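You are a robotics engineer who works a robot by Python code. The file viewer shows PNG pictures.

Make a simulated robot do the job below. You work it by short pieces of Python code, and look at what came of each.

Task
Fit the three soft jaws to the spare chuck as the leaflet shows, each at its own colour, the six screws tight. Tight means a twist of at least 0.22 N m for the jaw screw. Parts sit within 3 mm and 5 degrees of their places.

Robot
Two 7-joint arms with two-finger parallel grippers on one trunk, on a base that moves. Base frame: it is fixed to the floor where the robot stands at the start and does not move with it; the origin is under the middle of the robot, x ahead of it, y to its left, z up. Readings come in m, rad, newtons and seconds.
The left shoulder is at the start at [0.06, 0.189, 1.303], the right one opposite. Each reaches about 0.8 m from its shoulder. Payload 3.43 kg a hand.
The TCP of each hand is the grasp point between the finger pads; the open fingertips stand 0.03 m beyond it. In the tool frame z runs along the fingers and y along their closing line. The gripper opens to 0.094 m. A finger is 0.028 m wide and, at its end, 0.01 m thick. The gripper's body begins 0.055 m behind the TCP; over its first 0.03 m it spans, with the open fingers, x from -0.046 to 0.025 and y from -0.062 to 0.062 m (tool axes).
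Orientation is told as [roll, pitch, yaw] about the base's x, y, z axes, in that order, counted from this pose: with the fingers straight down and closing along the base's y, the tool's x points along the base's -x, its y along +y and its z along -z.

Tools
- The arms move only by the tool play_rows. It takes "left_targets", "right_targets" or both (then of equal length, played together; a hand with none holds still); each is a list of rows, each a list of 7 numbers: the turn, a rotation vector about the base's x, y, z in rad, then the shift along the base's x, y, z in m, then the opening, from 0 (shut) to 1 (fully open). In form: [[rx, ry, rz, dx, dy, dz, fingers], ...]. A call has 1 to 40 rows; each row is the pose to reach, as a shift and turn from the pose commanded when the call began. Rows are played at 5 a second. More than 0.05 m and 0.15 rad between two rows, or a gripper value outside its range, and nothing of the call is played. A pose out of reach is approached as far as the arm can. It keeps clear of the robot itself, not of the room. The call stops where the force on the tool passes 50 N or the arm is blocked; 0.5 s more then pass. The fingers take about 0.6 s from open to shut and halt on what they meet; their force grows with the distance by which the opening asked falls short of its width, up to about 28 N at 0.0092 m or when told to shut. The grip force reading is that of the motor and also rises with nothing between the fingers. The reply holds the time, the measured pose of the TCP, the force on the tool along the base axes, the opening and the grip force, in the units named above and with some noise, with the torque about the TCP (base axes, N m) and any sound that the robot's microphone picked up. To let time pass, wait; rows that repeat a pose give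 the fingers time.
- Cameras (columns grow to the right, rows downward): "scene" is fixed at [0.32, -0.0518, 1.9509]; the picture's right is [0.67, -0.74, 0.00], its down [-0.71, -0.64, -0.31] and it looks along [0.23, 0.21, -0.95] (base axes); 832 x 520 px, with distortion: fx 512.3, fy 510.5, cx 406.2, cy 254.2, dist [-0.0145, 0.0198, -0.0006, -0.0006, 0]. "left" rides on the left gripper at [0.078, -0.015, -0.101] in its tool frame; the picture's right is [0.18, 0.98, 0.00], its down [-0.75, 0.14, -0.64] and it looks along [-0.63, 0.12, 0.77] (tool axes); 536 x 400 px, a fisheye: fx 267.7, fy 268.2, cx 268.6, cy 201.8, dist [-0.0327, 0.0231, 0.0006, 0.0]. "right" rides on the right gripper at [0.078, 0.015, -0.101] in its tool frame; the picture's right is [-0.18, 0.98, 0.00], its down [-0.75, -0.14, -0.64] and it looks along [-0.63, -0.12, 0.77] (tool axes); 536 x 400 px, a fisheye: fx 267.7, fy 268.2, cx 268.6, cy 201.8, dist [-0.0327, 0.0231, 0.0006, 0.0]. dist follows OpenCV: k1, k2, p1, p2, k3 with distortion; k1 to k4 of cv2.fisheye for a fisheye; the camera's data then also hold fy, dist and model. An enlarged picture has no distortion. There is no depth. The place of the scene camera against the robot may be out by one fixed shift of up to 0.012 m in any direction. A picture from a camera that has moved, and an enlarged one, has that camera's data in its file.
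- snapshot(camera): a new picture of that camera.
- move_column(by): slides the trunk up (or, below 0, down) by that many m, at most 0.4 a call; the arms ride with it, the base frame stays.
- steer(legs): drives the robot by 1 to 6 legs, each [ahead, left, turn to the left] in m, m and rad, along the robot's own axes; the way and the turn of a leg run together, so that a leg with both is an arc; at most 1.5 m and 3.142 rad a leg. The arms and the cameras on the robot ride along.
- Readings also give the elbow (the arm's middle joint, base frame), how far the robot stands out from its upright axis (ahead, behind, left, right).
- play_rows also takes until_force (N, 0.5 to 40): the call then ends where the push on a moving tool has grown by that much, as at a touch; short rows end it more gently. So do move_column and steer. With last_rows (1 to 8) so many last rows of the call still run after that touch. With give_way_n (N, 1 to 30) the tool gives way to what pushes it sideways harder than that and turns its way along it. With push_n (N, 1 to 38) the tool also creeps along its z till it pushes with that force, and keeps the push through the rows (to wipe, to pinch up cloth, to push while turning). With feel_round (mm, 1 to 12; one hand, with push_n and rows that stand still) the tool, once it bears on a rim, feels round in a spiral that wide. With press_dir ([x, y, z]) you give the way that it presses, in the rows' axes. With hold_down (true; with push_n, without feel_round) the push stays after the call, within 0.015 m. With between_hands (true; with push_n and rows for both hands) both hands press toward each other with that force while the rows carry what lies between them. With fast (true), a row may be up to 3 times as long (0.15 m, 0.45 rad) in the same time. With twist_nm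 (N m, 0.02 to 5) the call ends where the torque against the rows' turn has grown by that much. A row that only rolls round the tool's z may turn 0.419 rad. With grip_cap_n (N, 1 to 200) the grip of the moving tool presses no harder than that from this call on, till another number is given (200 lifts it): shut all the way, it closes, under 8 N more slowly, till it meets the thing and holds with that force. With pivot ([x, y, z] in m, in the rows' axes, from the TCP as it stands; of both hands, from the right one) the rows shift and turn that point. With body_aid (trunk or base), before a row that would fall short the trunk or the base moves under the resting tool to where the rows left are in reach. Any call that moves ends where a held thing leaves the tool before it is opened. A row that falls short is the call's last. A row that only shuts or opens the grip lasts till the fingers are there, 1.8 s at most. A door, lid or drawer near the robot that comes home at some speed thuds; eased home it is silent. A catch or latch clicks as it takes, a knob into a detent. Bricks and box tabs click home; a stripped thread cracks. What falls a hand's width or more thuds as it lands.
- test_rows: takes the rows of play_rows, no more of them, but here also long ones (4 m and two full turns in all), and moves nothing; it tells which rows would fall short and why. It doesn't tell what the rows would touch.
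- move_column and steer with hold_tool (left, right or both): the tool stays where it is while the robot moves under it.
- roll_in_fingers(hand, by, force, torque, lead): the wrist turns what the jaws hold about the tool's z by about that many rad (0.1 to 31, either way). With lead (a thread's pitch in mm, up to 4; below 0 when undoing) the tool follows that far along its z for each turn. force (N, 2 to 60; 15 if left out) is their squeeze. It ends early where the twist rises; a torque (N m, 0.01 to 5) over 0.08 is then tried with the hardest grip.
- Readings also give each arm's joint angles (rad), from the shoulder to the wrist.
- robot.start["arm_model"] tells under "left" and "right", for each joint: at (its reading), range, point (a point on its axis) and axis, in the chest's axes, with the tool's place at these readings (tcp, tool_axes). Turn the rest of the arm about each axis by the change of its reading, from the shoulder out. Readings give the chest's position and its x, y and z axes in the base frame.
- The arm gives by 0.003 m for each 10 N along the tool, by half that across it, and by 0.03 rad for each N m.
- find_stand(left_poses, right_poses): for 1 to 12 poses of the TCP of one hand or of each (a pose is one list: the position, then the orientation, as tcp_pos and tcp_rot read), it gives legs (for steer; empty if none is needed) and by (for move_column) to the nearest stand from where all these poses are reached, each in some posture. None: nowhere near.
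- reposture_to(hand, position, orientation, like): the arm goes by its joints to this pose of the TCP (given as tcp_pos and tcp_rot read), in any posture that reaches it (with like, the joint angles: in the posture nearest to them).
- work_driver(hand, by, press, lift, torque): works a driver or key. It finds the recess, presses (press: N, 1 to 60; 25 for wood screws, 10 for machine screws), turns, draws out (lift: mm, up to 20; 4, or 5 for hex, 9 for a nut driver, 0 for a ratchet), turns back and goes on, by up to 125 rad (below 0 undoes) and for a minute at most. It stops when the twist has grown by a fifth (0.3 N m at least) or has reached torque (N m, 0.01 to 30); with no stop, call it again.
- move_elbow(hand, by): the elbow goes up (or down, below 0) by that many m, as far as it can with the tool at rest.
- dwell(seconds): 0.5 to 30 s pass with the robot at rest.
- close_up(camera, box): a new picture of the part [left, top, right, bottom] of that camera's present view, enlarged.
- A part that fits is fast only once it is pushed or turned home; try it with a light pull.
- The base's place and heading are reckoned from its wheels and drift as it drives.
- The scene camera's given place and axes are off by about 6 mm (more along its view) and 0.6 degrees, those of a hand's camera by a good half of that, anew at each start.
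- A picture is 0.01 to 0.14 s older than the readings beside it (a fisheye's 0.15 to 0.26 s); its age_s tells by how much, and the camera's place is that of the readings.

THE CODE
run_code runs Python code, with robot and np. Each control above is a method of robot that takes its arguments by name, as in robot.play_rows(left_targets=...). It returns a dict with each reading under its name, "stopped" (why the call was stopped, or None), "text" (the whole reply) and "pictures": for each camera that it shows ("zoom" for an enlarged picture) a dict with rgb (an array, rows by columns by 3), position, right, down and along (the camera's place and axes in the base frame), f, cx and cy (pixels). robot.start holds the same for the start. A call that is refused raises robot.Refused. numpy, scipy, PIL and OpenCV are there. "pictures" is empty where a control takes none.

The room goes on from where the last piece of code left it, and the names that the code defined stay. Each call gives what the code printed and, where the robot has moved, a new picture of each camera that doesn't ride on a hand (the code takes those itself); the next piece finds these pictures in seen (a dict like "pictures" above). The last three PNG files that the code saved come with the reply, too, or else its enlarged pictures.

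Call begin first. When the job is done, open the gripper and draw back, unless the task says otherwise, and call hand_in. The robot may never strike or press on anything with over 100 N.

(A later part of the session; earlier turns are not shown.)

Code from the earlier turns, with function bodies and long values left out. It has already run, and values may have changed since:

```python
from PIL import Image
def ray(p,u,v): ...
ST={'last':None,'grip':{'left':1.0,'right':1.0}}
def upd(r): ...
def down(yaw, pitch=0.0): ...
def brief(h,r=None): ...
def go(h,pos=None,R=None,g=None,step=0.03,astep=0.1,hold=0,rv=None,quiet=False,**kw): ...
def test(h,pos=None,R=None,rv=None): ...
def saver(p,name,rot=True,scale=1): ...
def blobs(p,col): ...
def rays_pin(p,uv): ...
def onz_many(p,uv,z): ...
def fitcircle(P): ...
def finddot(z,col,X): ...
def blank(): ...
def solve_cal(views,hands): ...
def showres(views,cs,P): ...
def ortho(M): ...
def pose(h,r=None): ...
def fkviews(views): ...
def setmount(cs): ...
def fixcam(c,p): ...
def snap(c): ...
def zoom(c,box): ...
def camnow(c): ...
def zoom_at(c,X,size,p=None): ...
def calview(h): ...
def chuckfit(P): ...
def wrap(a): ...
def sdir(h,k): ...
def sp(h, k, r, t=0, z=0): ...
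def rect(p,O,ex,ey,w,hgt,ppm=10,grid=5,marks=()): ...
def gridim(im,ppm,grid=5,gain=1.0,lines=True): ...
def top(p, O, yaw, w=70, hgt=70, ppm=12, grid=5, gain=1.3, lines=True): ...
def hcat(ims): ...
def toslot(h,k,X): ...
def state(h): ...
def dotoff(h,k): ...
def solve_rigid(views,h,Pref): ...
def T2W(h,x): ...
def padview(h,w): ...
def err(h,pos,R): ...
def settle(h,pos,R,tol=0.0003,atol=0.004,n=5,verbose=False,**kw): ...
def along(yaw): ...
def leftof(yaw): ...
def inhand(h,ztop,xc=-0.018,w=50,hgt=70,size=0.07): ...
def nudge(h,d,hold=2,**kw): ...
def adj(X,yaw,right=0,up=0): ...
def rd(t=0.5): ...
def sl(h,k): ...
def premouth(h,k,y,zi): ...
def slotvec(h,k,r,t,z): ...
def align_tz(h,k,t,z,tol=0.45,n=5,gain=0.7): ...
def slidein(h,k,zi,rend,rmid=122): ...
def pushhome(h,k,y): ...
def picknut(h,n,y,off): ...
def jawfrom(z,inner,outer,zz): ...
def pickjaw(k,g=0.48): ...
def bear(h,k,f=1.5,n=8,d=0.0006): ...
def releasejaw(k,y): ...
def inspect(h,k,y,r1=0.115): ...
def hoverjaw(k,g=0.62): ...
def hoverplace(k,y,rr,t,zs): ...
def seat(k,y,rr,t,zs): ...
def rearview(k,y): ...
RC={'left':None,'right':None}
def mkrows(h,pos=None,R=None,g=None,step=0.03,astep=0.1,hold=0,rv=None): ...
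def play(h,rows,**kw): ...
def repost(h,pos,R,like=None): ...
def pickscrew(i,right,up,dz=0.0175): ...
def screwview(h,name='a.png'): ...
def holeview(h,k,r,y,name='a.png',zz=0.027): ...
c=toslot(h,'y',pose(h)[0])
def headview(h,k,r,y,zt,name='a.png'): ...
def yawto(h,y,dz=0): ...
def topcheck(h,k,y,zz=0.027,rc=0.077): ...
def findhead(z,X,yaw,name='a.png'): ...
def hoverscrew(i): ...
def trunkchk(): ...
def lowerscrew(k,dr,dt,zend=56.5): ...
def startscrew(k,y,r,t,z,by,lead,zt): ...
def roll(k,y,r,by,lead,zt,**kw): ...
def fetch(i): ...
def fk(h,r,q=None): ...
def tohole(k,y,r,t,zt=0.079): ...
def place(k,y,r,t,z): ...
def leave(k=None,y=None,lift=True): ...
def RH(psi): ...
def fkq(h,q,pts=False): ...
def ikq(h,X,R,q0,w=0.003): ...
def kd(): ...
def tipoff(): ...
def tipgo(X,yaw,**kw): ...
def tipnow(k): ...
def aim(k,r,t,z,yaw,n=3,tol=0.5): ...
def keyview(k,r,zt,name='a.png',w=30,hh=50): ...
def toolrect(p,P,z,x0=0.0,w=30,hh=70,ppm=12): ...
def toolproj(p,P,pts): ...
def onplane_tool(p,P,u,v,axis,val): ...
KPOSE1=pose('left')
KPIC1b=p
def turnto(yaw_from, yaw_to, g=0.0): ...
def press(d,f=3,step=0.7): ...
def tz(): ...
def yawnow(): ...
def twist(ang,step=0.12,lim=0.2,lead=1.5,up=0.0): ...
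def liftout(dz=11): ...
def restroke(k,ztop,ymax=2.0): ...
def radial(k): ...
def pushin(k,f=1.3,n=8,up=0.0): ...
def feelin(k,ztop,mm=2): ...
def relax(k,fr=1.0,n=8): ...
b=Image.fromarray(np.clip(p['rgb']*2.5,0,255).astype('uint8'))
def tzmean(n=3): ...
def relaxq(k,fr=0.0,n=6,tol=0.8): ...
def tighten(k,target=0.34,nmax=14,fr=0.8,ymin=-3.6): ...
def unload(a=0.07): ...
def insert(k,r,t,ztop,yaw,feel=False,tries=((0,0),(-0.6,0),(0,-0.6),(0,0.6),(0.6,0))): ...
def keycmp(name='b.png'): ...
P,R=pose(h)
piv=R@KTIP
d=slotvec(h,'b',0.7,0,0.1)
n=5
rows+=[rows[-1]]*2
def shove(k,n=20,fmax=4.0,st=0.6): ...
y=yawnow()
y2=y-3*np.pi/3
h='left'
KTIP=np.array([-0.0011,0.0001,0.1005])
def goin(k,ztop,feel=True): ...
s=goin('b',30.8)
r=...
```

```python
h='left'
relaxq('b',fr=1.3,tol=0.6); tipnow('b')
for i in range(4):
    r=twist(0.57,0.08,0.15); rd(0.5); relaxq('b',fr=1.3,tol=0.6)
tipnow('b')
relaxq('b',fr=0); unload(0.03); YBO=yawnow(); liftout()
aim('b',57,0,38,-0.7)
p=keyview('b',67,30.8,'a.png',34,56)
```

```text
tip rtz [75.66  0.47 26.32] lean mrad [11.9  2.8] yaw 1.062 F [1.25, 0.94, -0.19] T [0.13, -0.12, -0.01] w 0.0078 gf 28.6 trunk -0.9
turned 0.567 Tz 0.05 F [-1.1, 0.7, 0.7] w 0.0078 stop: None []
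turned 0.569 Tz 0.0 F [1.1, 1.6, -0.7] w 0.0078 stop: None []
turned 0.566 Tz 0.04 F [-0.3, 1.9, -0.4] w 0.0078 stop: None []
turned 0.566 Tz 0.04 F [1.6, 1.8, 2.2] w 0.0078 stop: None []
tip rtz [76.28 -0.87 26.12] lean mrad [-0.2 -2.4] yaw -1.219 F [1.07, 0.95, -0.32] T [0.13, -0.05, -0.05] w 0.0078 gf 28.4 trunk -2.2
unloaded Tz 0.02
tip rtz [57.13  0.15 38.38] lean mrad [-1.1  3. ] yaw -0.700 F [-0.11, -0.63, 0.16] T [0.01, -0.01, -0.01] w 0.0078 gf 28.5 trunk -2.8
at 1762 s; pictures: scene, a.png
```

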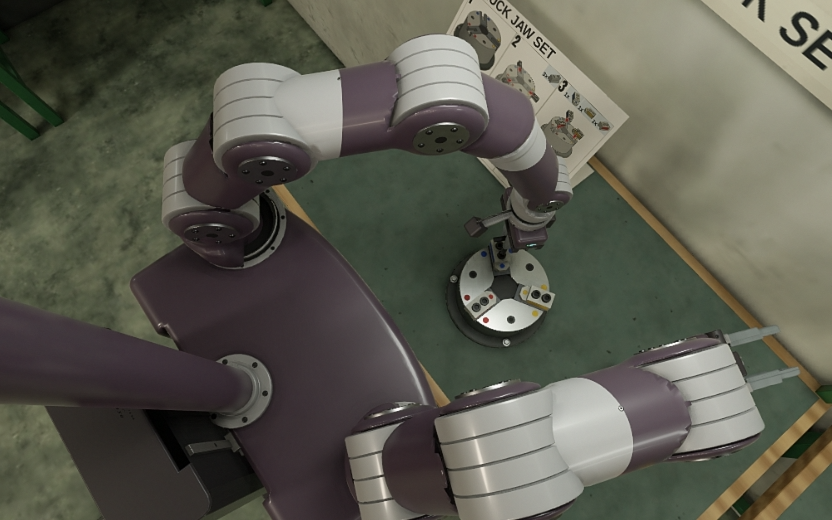

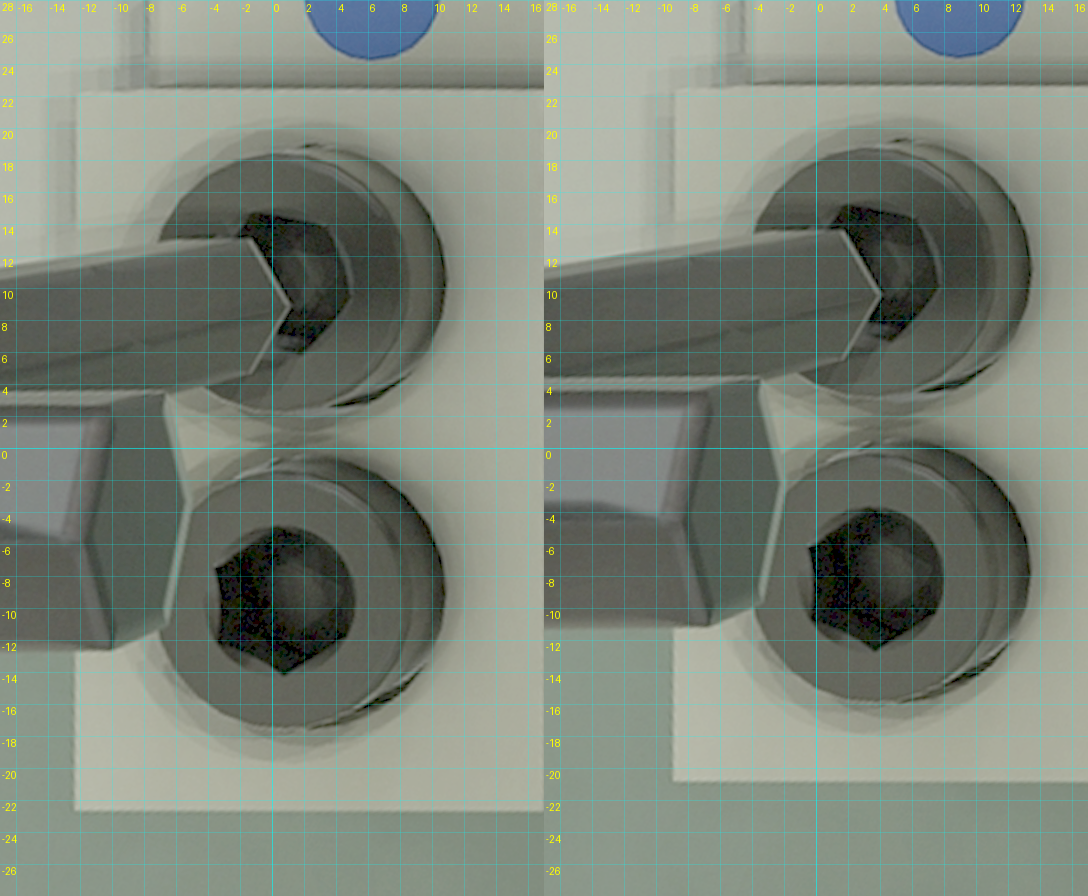

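```python
h='left'
play(h,[[0,0,0,0,0,0.004,0.0]])
turnto(-0.7,2.24)
aim('b',56.6,-0.1,33.5,2.24)
s=goin('b',31.0,feel=False)
if s is None: 
    play(h,[[0,0,0,0,0,0.003,0.0]]*3); keyview('b',57,30.8,'a.png',26,30)
```

```text
tip rtz [56.66 -0.08 34.25] lean mrad [8.1 1.1] yaw 2.244 F [0.54, -0.36, -0.38] T [0.01, -0.05, 0.02] w 0.0078 gf 27.4 trunk -2.8
tip rtz [56.68 -0.26 31.56] lean mrad [8.  1.1] yaw 2.244 F [0.01, 0.02, 0.28] T [-0.02, 0.0, 0.02] w 0.0078 gf 28.0 trunk -1.8
  not in
at 1776 s; pictures: scene, a.png
```

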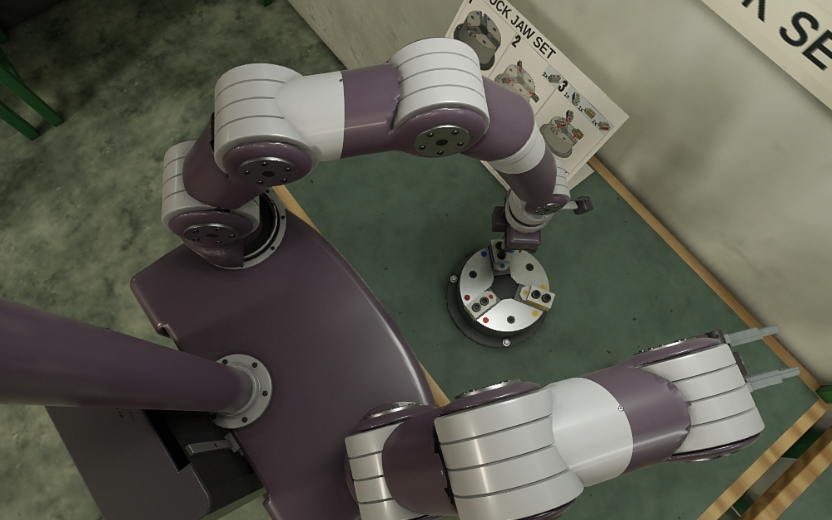

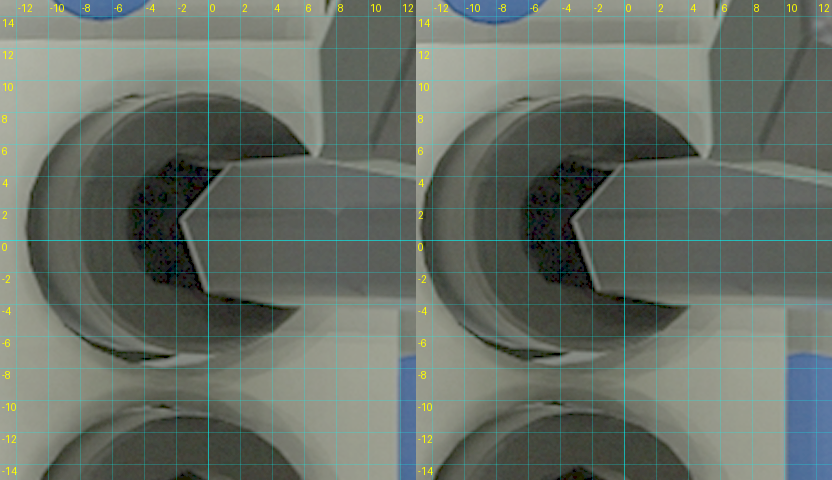

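```python
h='left'
KTIP=np.array([-0.0023,0.0001,0.1005])
aim('b',56.2,0.3,33.5,2.24)
s=goin('b',31.5,feel=True)
if s is None: 
    play(h,[[0,0,0,0,0,0.003,0.0]]*3); keyview('b',57,31.3,'a.png',26,30)
else:
    relaxq('b',fr=0.8); 
    ok,t=tighten('b',0.33,nmax=12,ymin=-3.55)
    keyview('b',67,31.3,'a.png',34,56)
```

```text
tip rtz [56.06  0.68 33.42] lean mrad [-1.9 -0.8] yaw 2.237 F [-0.08, -0.21, -0.49] T [0.03, 0.01, -0.02] w 0.0078 gf 27.8 trunk -1.8
tip rtz [56.51  1.55 30.69] lean mrad [-0.4 -2.2] yaw 2.236 F [0.1, -0.4, -0.51] T [-0.01, 0.01, 0.02] w 0.0078 gf 28.3 trunk -2.8
  feel: stopped in row 3 (left hand): it sank and bears again, or is held from two sides; the commanded pose is now the measured one [0.0005, 0.0013, -0.006] 1785.4
tip rtz [56.47 -0.69 24.57] lean mrad [-12.4   0.7] yaw 2.237 F [-0.35, 0.66, 0.33] T [0.07, 0.05, 0.02] w 0.0078 gf 28.6 trunk -2.8
  IN by feel
yaw 1.43 Tz 0.020 F [1.35, 0.75, 2.86] w 0.0078 tip [56.9 -0.1 24.5] 
yaw 0.64 Tz 0.050 F [-0.68, 0.4, -0.81] w 0.0078 tip [57.4  0.1 24.9] 
yaw -0.17 Tz 0.020 F [1.71, -0.77, -0.67] w 0.0078 tip [56.8  0.4 24.8] 
yaw -0.96 Tz 0.040 F [0.62, -0.67, -0.08] w 0.0078 tip [57.1  1.1 24.7] 
yaw -1.76 Tz 0.010 F [0.45, 0.53, -0.68] w 0.0078 tip [56.1  0.2 24.7] 
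yaw -2.56 Tz 0.020 F [0.33, -0.03, 1.9] w 0.0078 tip [55.8  0.8 24.9] 
yaw -3.36 Tz 0.110 F [-2.0, -0.11, -0.24] w 0.0078 tip [56.7 -0.4 27.1] 
yaw -3.55 Tz 0.160 F [-0.43, 1.11, 0.07] w 0.0078 tip [55.4 -0.8 27.6] 
wrist range used
at 1820 s; pictures: scene, a.png
```

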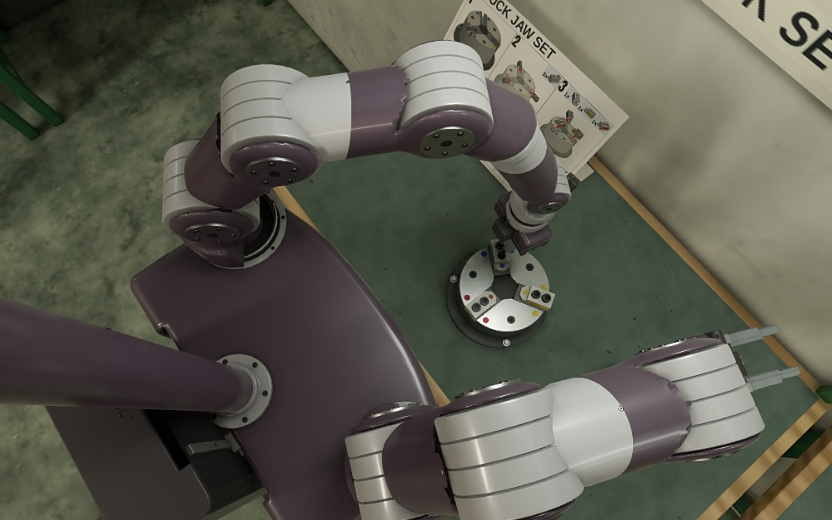

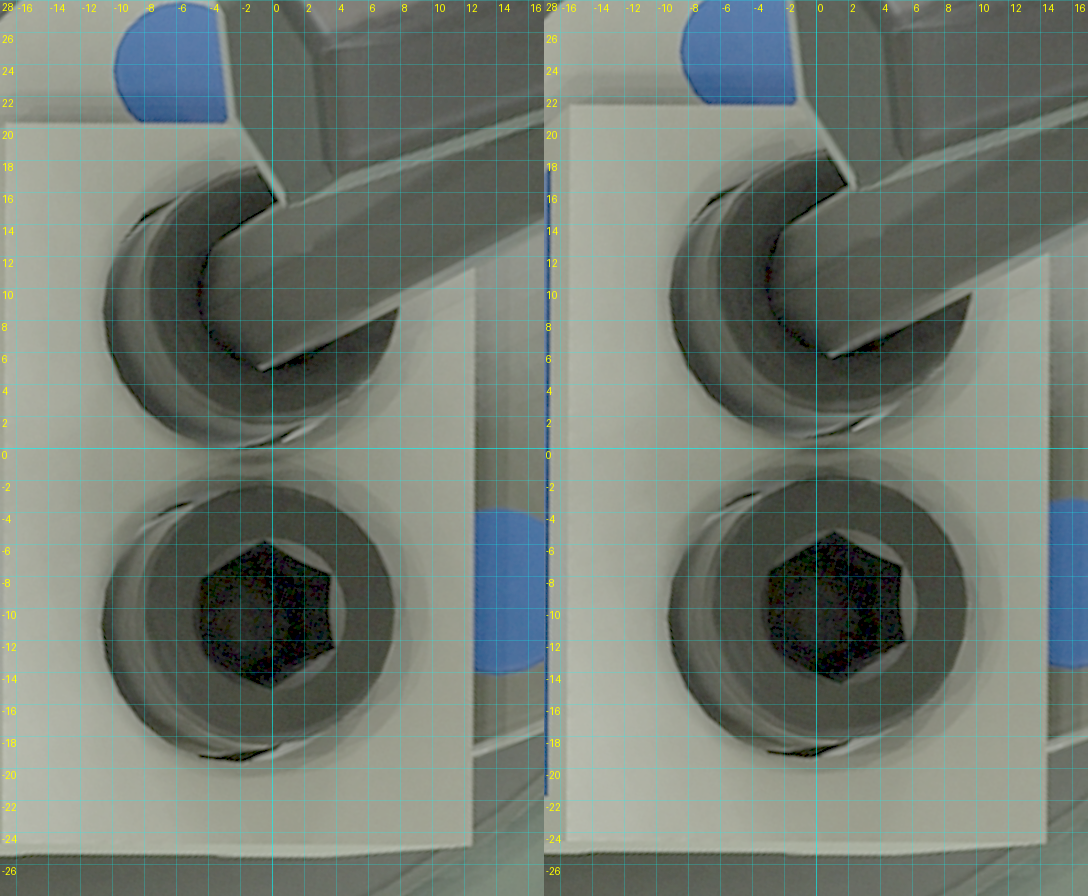

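```python
h='left'
def again(k,r,t,ztop,n=4,a=0.05):
    unload(a); y=yawnow(); liftout(12); y2=y+n*np.pi/3; turnto(y,y2)
    aim(k,r,t,ztop+2.5,y2)
    return goin(k,ztop,feel=True)
s=again('b',56.6,0.0,31.3,4)
if s is None: 
    play(h,[[0,0,0,0,0,0.003,0.0]]*3); keyview('b',57,31.3,'a.png',26,30)
else:
    relaxq('b',fr=0.8); 
    ok,t=tighten('b',0.33,nmax=10,ymin=-3.55)
    unload(); YBI=yawnow()
    keyview('b',67,31.3,'a.png',34,56)
```

```text
unloaded Tz -0.01
tip rtz [56.4  -0.43 33.71] lean mrad [ 1.3 -0.4] yaw 0.679 F [-0.07, 0.19, -0.2] T [0.02, 0.01, -0.01] w 0.0078 gf 27.6 trunk -1.7
tip rtz [55.91  0.52 32.07] lean mrad [ 2.7 -1.7] yaw 0.681 F [0.57, 0.07, -0.66] T [0.03, 0.02, -0.02] w 0.0078 gf 28.1 trunk -1.7
  feel: stopped in row 3 (left hand): it sank and bears again, or is held from two sides; the commanded pose is now the measured one [0.002, 0.0017, -0.006] 1843.2
tip rtz [58.64  0.02 24.49] lean mrad [-0.8  3.2] yaw 0.681 F [-0.55, 0.79, -0.01] T [0.03, 0.07, 0.02] w 0.0078 gf 27.7 trunk -0.7
  IN by feel
yaw -0.12 Tz 0.250 F [3.27, -1.45, 0.03] w 0.0079 tip [58.5  0.4 24.2] 
yaw -0.37 Tz 0.313 F [-0.57, -2.89, -0.8] w 0.0079 tip [58.7  0.7 23.9] 
yaw -0.62 Tz 0.297 F [-1.57, 0.5, -3.34] w 0.0079 tip [57.8  1.8 24.7] 
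yaw -0.87 Tz 0.200 F [-1.32, -1.73, -0.37] w 0.0077 tip [57.6  1.8 24.5] 
yaw -1.12 Tz 0.187 F [0.38, -0.45, -0.5] w 0.0075 tip [56.7  3.2 25.4] 
yaw -1.61 Tz 0.440 F [-0.74, -2.54, 0.21] w 0.0115 tip [57.2  2.7 25.1] 
unloaded Tz 0.32
at 1874 s; pictures: scene, a.png
```

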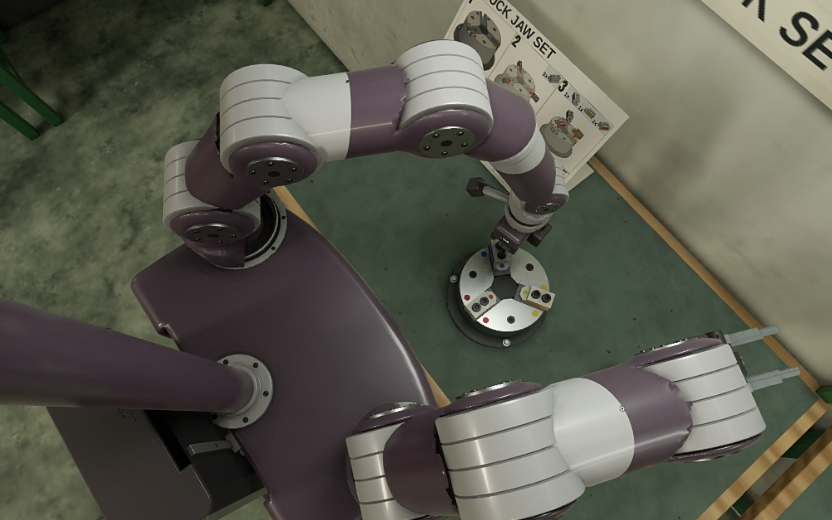

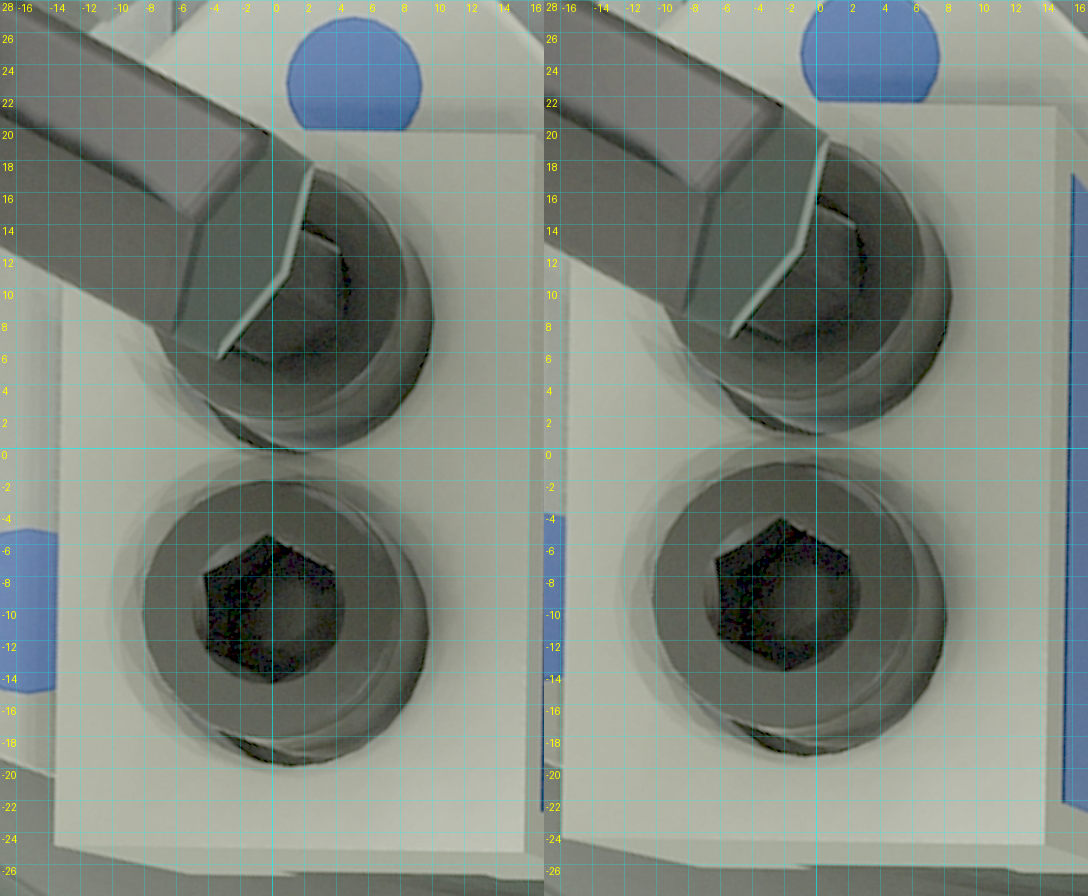

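```python
h='left'
p=zoom_at('left',T2W('left',np.array([0.01,0,0.02])),0.08); a=Image.fromarray(np.clip(p['rgb']*2.0,0,255).astype('uint8'))
for i in range(12):
    r=play('left',[[0,0,0.04,0,0,0,0.0]]+[[0,0,0.08,0,0,0,0.0]]*2)
    print(round(yawnow(),3),tz(),r['left_gripper_width'],r['left_mean force'],r['left_wrist_torque'])
    if tz()<0.03: break
p=zoom_at('left',T2W('left',np.array([0.01,0,0.02])),0.08); b=Image.fromarray(np.clip(p['rgb']*2.0,0,255).astype('uint8'))
c=Image.fromarray(np.clip(KPIC1b['rgb']*2.0,0,255).astype('uint8'))
hcat([a,b,c]).save('a.png')
```

```text
Traceback (most recent call last):
  File "code177", line 5, in <module>
    print(round(yawnow(),3),tz(),r['left_gripper_width'],r['left_mean force'],r['left_wrist_torque'])
                                                         ~^^^^^^^^^^^^^^^^^^^
KeyError: 'left_mean force'
at 1881 s; pictures: scene, 1681_zoom.png
```

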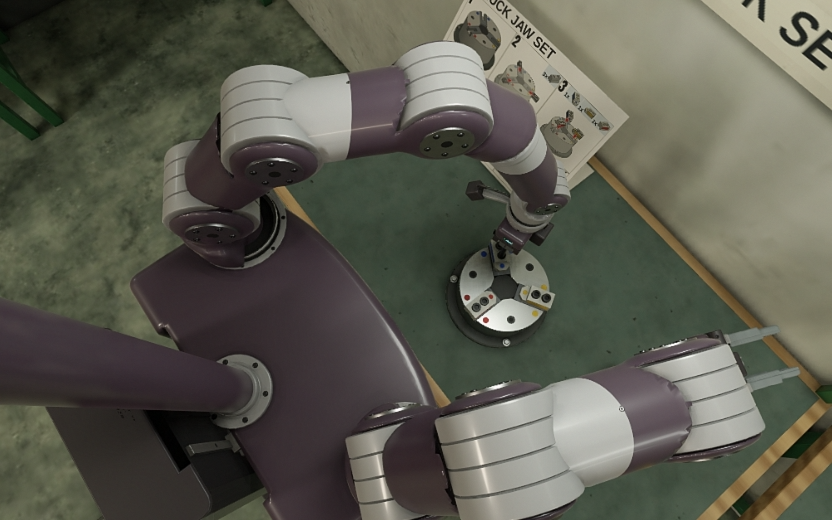

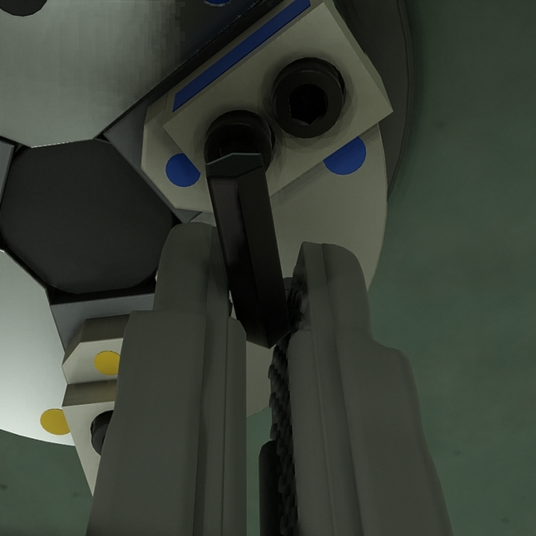

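```python
h='left'
print(ST['last']['stopped']); print(ST['last']['text'][:700])
for i in range(12):
    if tz()<0.03 and ST['last']['left_gripper_width']<0.0082: break
    r=play('left',[[0,0,0.04,0,0,0,0.0]]+[[0,0,0.08,0,0,0,0.0]]*2)
    print(round(yawnow(),3),tz(),r['left_gripper_width'],r['left_wrist_force'],r['left_wrist_torque'],r['stopped'])
p=zoom_at('left',T2W('left',np.array([0.01,0,0.02])),0.08); b=Image.fromarray(np.clip(p['rgb']*2.0,0,255).astype('uint8'))
c=Image.fromarray(np.clip(KPIC1b['rgb']*2.0,0,255).astype('uint8'))
hcat([c,b]).save('a.png')
```

```text
None
time: 1879.9
left_tcp_pos: [0.6719, -0.0073, 1.0985]
left_tcp_rot: [0.004, 0.0, -1.47]
left_wrist_force: [0.4, -0.9, 9.2]
left_wrist_torque: [0.11, -0.32, 0.29]
left_gripper_width: 0.0096
left_grip_force: 27.9
left_joint angles: [-0.534, 0.684, 0.578, 1.389, -0.005, 0.487, -0.735]
left_elbow: [0.5528, 0.0987, 1.5276]
right_tcp_pos: [0.7042, -0.3804, 1.2373]
right_tcp_rot: [-0.307, -1.566, -0.292]
right_wrist_force: [0.2, -0.1, -0.4]
right_wrist_torque: [0.01, -0.01, 0.02]
right_gripper_width: 0.0466
right_grip_force: 0.1
right_joint angles: [0.393, 0.524, 0.96, 1.56, 0.007, -1.47, -0.003]
right_elbow: [0.482, -0.2297, 1.5041]
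left joints allow a turn about the tool's z of: [2.269, -3.665]
tr
-1.396 0.22 0.0086 [2.7, -1.3, 7.6] [0.03, -0.36, 0.22] None
-1.311 0.21 0.008 [2.4, -4.9, -6.8] [-0.25, -0.13, 0.21] None
-1.233 0.12 0.0078 [0.0, -3.6, -4.4] [-0.19, 0.09, 0.12] None
-1.161 -0.05 0.0078 [-0.7, -2.5, -3.4] [-0.15, 0.08, -0.05] None
at 1891 s; pictures: scene, a.png
```

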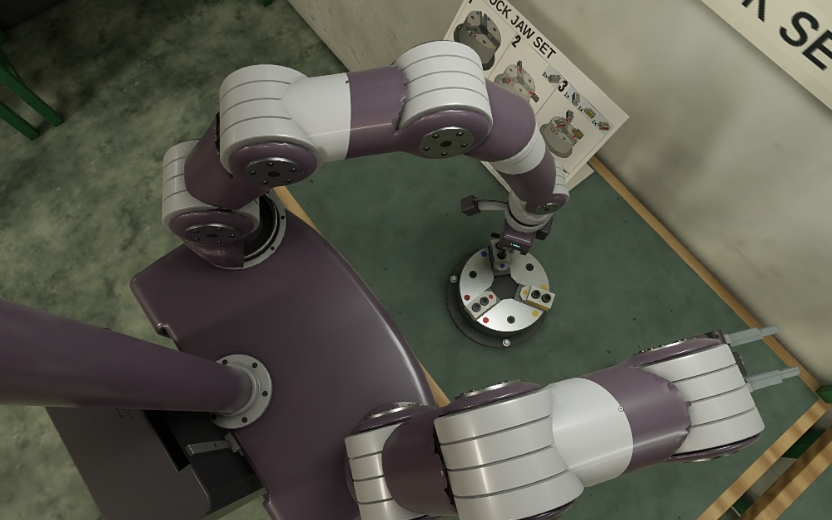

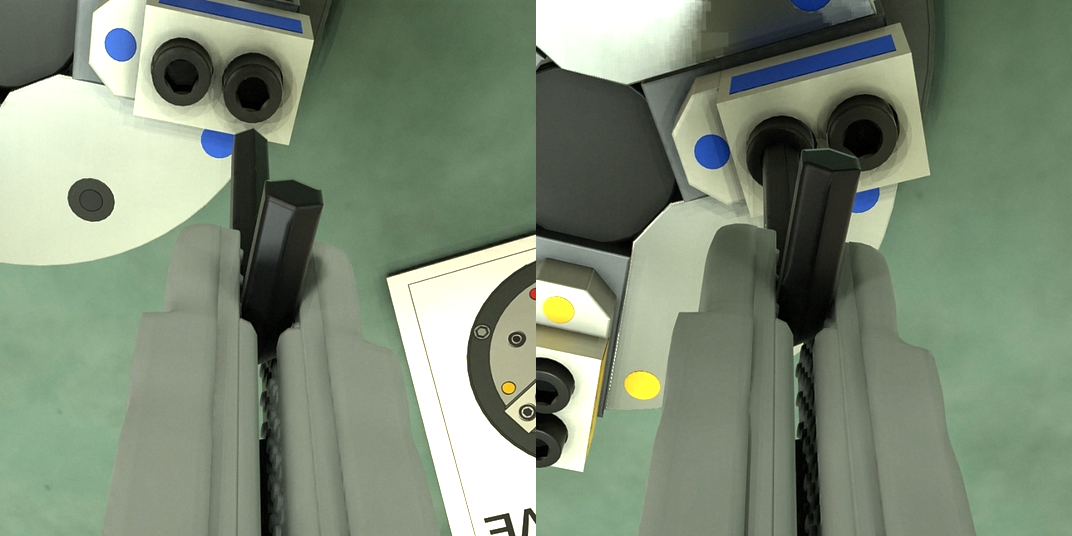

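```python
h='left'
relaxq('b',n=8); tipnow('b')
YBI=yawnow()
r=play(h,[[0,0,0,0,0,0,0.16]]*4); brief(h)
KTIP=np.array([0.0,0.0,0.1005])
X=sp(h,'b',0.0568,0.0001,0.025)
go(h,X+np.array([0,0,0.1005]),down(YBI),g=0.16,step=0.0015,hold=3); tipnow('b')
def gripview(name='a.png'):
    p=zoom_at('left',T2W('left',np.array([0.01,0,0.02])),0.08); b=Image.fromarray(np.clip(p['rgb']*2.0,0,255).astype('uint8'))
    c=Image.fromarray(np.clip(KPIC1b['rgb']*2.0,0,255).astype('uint8'))
    hcat([c.crop((130,60,400,400)).resize((540,680)),b.crop((130,60,400,400)).resize((540,680))]).save(name); return p
p=gripview()
```

```text
tip rtz [56.83  2.   27.35] lean mrad [ 2.1 -2.4] yaw -1.153 F [-0.25, 0.53, -0.35] T [0.01, 0.0, 0.0] w 0.0077 gf 28.5 trunk -1.1
left pos [ 0.6699 -0.0068  1.0988] rot [-0.001  0.001 -1.152] F [0.0, 0.4, 0.1] [-0.29, 0.31, -0.01] T [-0.03, 0.0, -0.02] w 0.0154 gf 0.0 stop None
tip rtz [56.88 -1.51 24.42] lean mrad [-0.8  0.2] yaw -1.151 F [-0.34, 0.27, -0.16] T [-0.02, -0.02, -0.01] w 0.0154 gf 0.1 trunk -1.1
at 1906 s; pictures: scene, a.png
```

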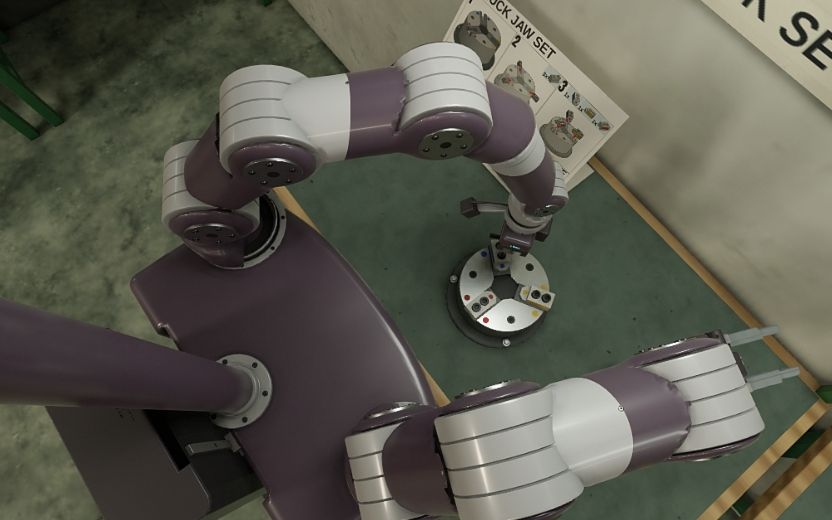

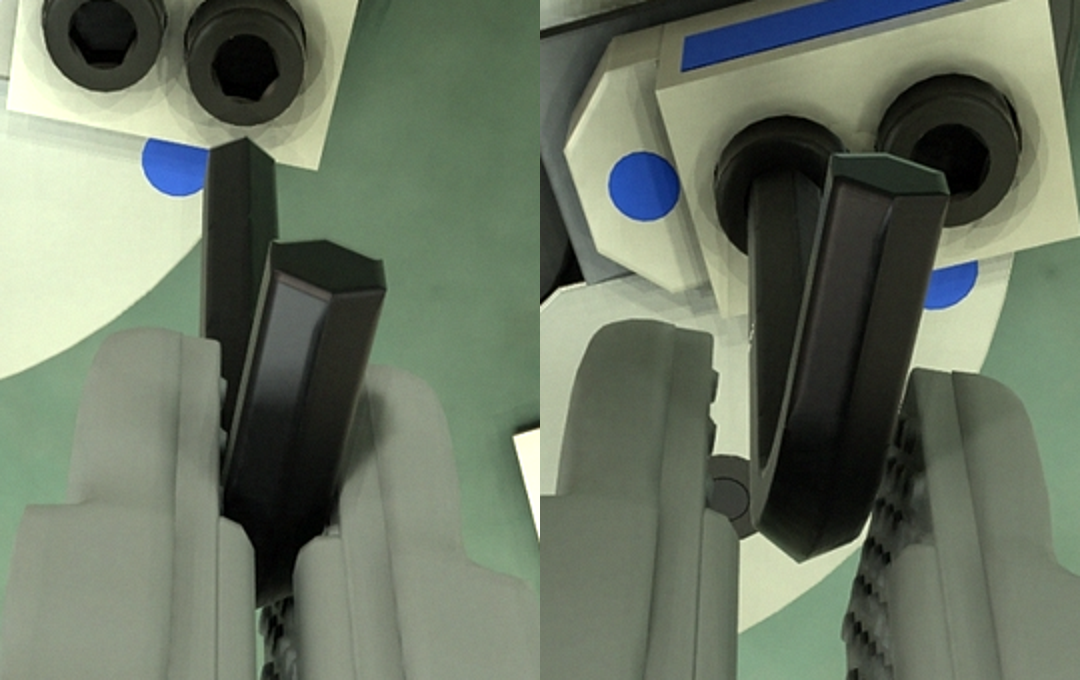

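```python
h='left'
GV=p; PGV=pose(h)
def toolray(p,P,u,v):
    o,d=ray(p,u,v); return P[1].T@(o-P[0])*1e3, P[1].T@d
o,d=toolray(KPIC1b,KPOSE1,295.5,207.5); print('ref corner at z=5.9',o+d*(5.9-o[2])/d[2])
o,d=toolray(KPIC1b,KPOSE1,292.5,180); print('ref lower corner at z=15.1',o+d*(15.1-o[2])/d[2])
o,d=toolray(KPIC1b,KPOSE1,253,129); print('ref tip corner at z=100.5',o+d*(100.5-o[2])/d[2])
S=PGV[1].T@(sp(h,'b',0.0568,0.0001,0.025)-PGV[0])*1e3; print('socket bottom in tool',S)
o,d=toolray(GV,PGV,306.5,158.5)
o2,d2=toolray(GV,PGV,300,136)
for th in (0,0.02,0.04,0.06,0.08,0.1):
    x=S[0]+31.7*np.cos(th)+94.6*np.sin(th); z=S[2]-94.6*np.cos(th)+31.7*np.sin(th)
    x2=S[0]+31.7*np.cos(th)+85.4*np.sin(th); z2=S[2]-85.4*np.cos(th)+31.7*np.sin(th)
    print(th,round(x,1),round(z,1),np.round(o+d*(z-o[2])/d[2],1),'|',round(x2,1),np.round(o2+d2*(z2-o2[2])/d2[2],1))
```

```text
ref corner at z=5.9 [31.1019 -0.1033  5.9   ]
ref lower corner at z=15.1 [30.8819 -0.0578 15.1   ]
ref tip corner at z=100.5 [  4.5938  -0.108  100.5   ]
socket bottom in tool [-1.4909  0.611  99.9211]
0 30.2 5.3 [38.4 -0.3  5.3] | 30.2 [37.6 -0.5 14.5]
0.02 32.1 6.0 [38.1 -0.2  6. ] | 31.9 [37.4 -0.4 15.2]
0.04 34.0 6.7 [37.8 -0.1  6.7] | 33.6 [37.1 -0.3 15.9]
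0.06 35.8 7.4 [37.5  0.   7.4] | 35.3 [36.9 -0.2 16.6]
0.08 37.7 8.2 [37.2  0.1  8.2] | 36.9 [36.6 -0.1 17.3]
0.1 39.5 9.0 [36.9  0.3  9. ] | 38.6 [36.3 -0.  18.1]
at 1906 s; pictures: none, as the robot has not moved
```

```python
h='left'
def Ry(a): return np.array([[np.cos(a),0,np.sin(a)],[0,1,0],[-np.sin(a),0,np.cos(a)]])
XS=sp(h,'b',0.0568,0.0001,0.025)
R2=down(YBI)@Ry(-0.077); KT2=np.array([-0.001,0,0.1003])
go(h,XS-R2@KT2,R2,g=0.16,step=0.002,astep=0.02,hold=3)
def sock(XS):
    P=pose('left'); S=P[1].T@(XS-P[0])*1e3; print('socket in tool',np.round(S,2),'lean',np.round(P[1].T@np.array([0,0,-1.0]),4)); return S
sock(XS)
p=gripview(); PGV=pose(h); GV=p
```

```text
socket in tool [ -1.47   0.07 100.03] lean [ 0.0716 -0.0029  0.9974]
at 1913 s; pictures: scene, a.png
```

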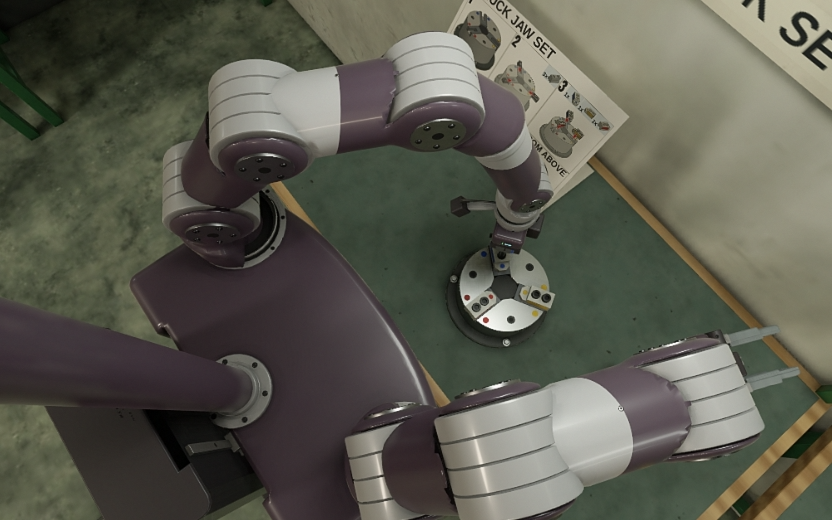

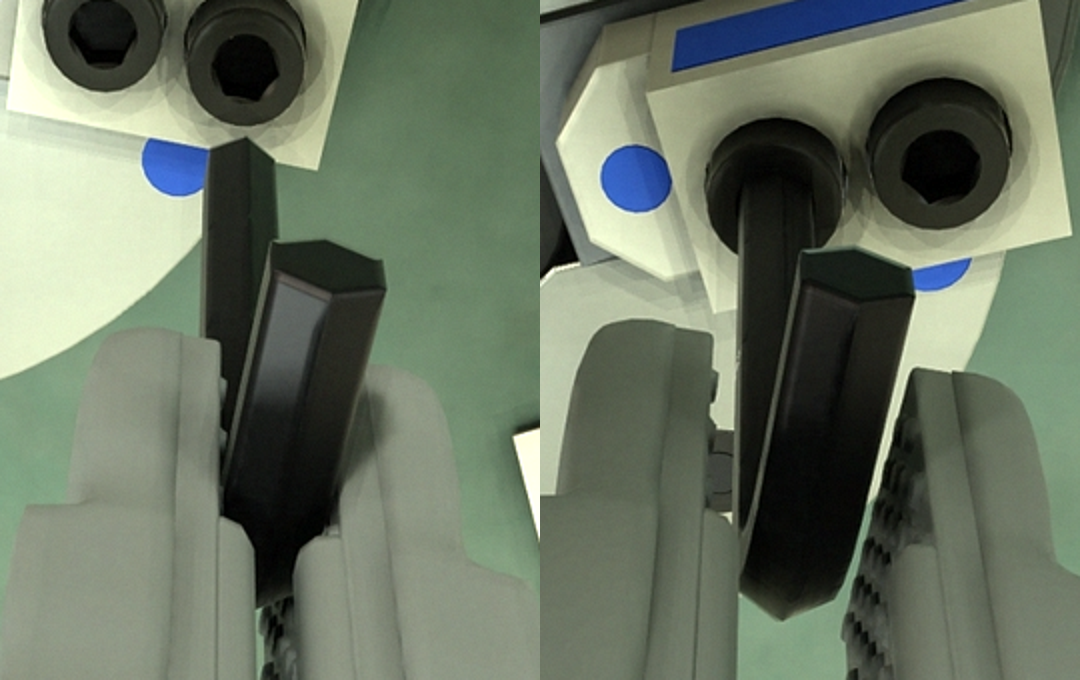

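```python
h='left'
r=play(h,[[0,0,0,0,0,0,0.0]]*5,grip_cap_n=200); brief(h)
KTIP=np.array([-0.0015,0,0.100])
X=T2W(h,KTIP)
go(h,X-down(YBI)@KTIP+np.array([0,0,0.0005]),down(YBI),g=0.0,step=0.002,astep=0.02,hold=3); brief(h)
relaxq('b'); liftout(12)
tipgo(sp(h,'b',0.0768,0,0.040),YBI,step=0.005,hold=3); rd(0.5); tipnow('b')
p=gripview('b.png'); GV=p; PGV=pose(h)
p=keyview('b',67,31.3,'a.png',34,56)
```

```text
left pos [0.6664 0.0005 1.0972] rot [-0.002 -0.073 -1.147] F [1.8, -2.4, -0.9] [1.01, 0.37, 2.15] T [-0.09, 0.04, 0.05] w 0.0075 gf 28.0 stop None
left pos [ 0.669  -0.0076  1.0978] rot [ 0.     0.001 -1.162] F [-0.2, 0.5, 0.6] [0.24, 0.72, 0.23] T [0.08, -0.07, -0.02] w 0.0075 gf 27.8 stop None
tip rtz [77.59  0.54 41.32] lean mrad [3.5 5.5] yaw -1.152 F [0.29, 0.06, -0.25] T [0.0, 0.0, -0.01] w 0.0075 gf 28.2 trunk -1.1
at 1929 s; pictures: scene, b.png, a.png
```

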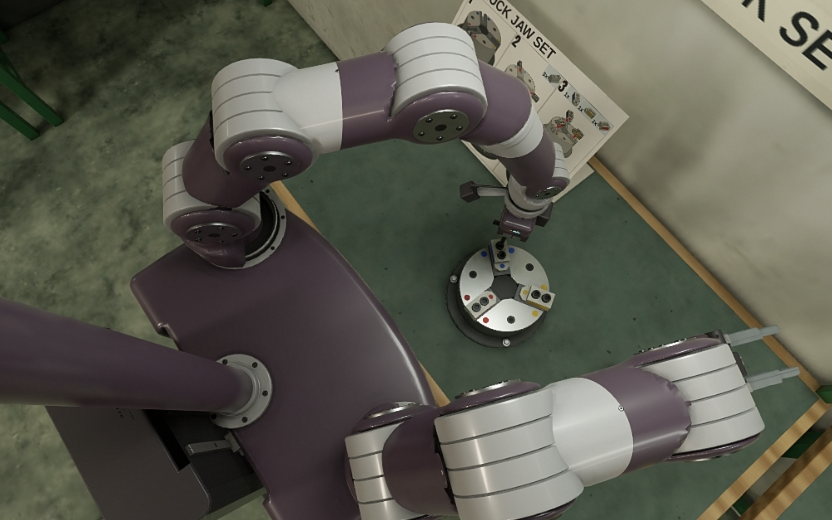

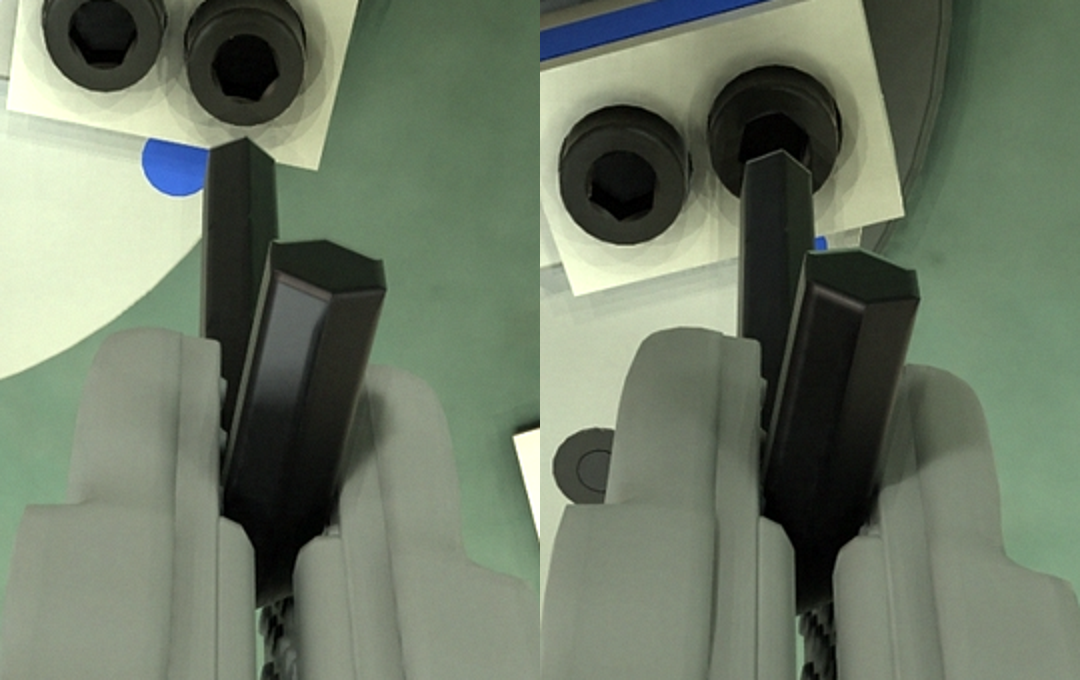

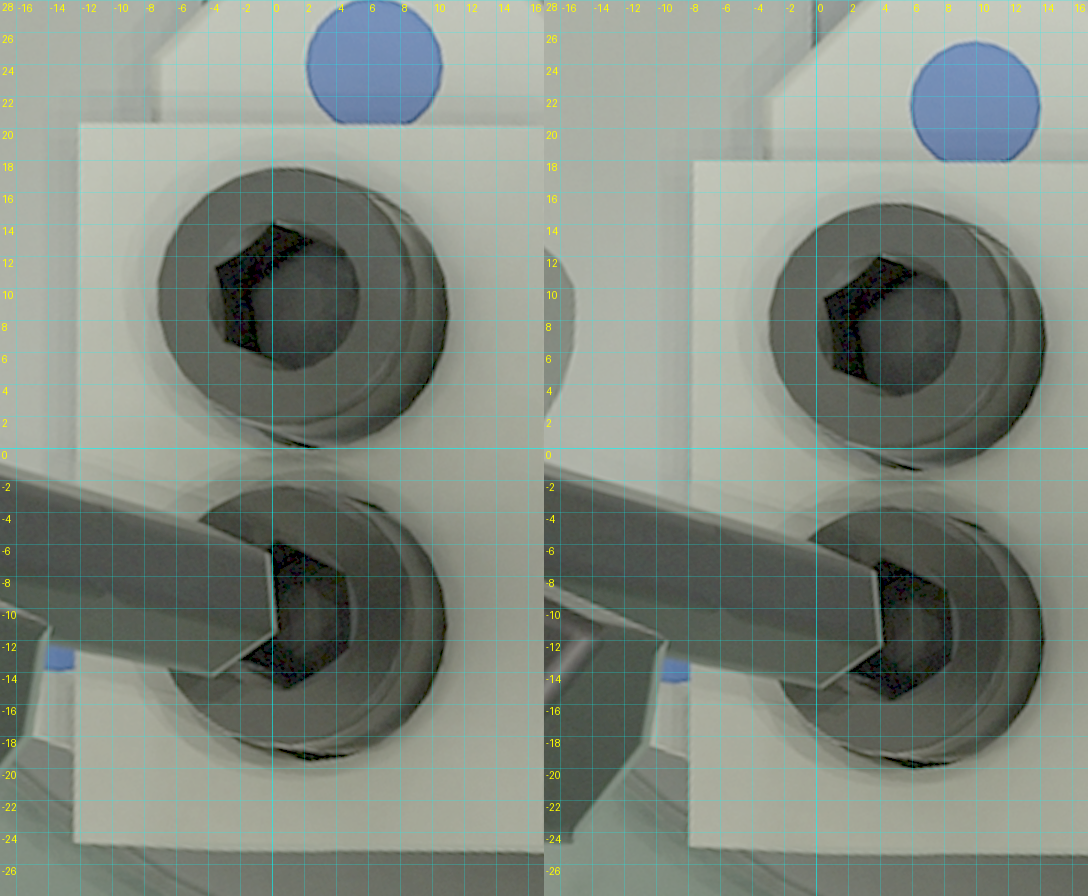

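```python
h='left'
KTIP=np.array([-0.0016,-0.0002,0.100])
def turn1(ang,step,lim,lead=0.0):
    n=max(1,int(np.ceil(abs(ang)/step))); P,R=pose('left'); piv=R@KTIP
    rows=[[0,0,-ang*i/n,0,0,-lead*1e-3*ang*i/n/(2*np.pi),0.0] for i in range(1,n+1)]
    rows+= [rows[-1]]*min(2,40-len(rows))
    y0=yawnow(); t0=tz()
    r=upd(robot.play_rows(left_targets=[[float(x) for x in w] for w in rows],twist_nm=lim,pivot=[float(x) for x in piv])); RC['left']=None
    extra=[(kk,r[kk]) for kk in r if kk not in ('text','pictures','stopped','time','trunk travel left (down, up)','robot x, y, heading','stands out','chest position','chest axes') and not kk.startswith('right') and not kk.startswith('left')]
    print('yaw %.2f turned %.2f Tz %.2f->%.2f'%(yawnow(),y0-yawnow(),t0,tz()),'F',r['left_wrist_force'],'w',r['left_gripper_width'],'STOP' if r['stopped'] else '', r['stopped'] if r['stopped'] and 'torque grew' not in r['stopped'] else '',extra or '')
    return r
def rundown(k,ymin=-3.55,lim=0.15,fr=1.0):
    while True:
        room=yawnow()-ymin
        if room<0.08: return False
        r=turn1(min(room,1.0),0.1,lim,1.5)
        if r['stopped'] or tz()>0.12: return True
        if 'left_mean force' not in r: rd(0.5)
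        relaxq(k,fr)
def final(k,lim=0.33,ymin=-3.55):
    for i in range(5):
        play('left',[[0,0,0.025,0,0,0,0.0]]+[[0,0,0.05,0,0,0,0.0]]*2); rd(0.5); relaxq(k,0.0)
        room=yawnow()-ymin
        if room<0.15: return False
        t0=tzmean(2)
        r=turn1(min(room,0.6),0.04,lim-max(0,t0))
        if r['stopped']: print('static',round(tzmean(3),3)); return True
        if r['left_gripper_width']>0.0086: print('key twisting'); return True
    return False
turnto(yawnow(),0.91)
aim('b',77.0,-0.2,33.8,0.91)
s=goin('b',31.3,feel=True)
if s is not None:
    relaxq('b',0.8)
    if rundown('b'): ok=final('b'); print(ok)
    unload(0.06); relaxq('b'); YBO=yawnow(); tipnow('b')
    liftout(12); rd(0.5)
    p=gripview('b.png')
    p=keyview('b',67,31.3,'a.png',34,56)
```

```text
tip rtz [77.51 -0.96 32.32] lean mrad [-2.7  1.1] yaw 0.910 F [-0.1, -0.6, -0.07] T [0.0, 0.0, 0.01] w 0.0075 gf 28.0 trunk -1.1
tip rtz [76.71 -0.1  25.54] lean mrad [-4.6 -1. ] yaw 0.912 F [0.94, -0.64, -0.17] T [0.01, -0.13, -0.01] w 0.0075 gf 27.9 trunk -0.4
  IN
yaw -0.09 turned 1.00 Tz 0.01->0.02 F [0.8, 0.1, 0.9] w 0.0075   
yaw -0.93 turned 0.85 Tz 0.02->-0.01 F [-0.9, 0.3, 0.1] w 0.0075 STOP  [('stopped in row 10 (left hand)', 'the torque grew by the amount asked; the commanded pose is now the measured one')]
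yaw -1.48 turned 0.59 Tz 0.01->0.22 F [2.1, -0.3, 9.0] w 0.0076   
yaw -2.03 turned 0.60 Tz -0.04->0.01 F [-0.1, -0.3, 4.4] w 0.0075   
yaw -2.58 turned 0.59 Tz 0.01->-0.02 F [-0.4, -1.2, -0.4] w 0.0075   
yaw -3.13 turned 0.60 Tz -0.01->-0.02 F [0.4, -0.1, 0.7] w 0.0075   
yaw -3.55 turned 0.46 Tz 0.01->-0.02 F [-0.1, 0.7, 0.5] w 0.0075   
False
unloaded Tz 0.01
tip rtz [75.42  0.07 31.86] lean mrad [ 3.7 -8.4] yaw 2.797 F [0.0, -0.7, 0.4] T [-0.05, -0.03, 0.01] w 0.0075 gf 28.0 trunk -1.4
at 2012 s; pictures: scene, b.png, a.png
```

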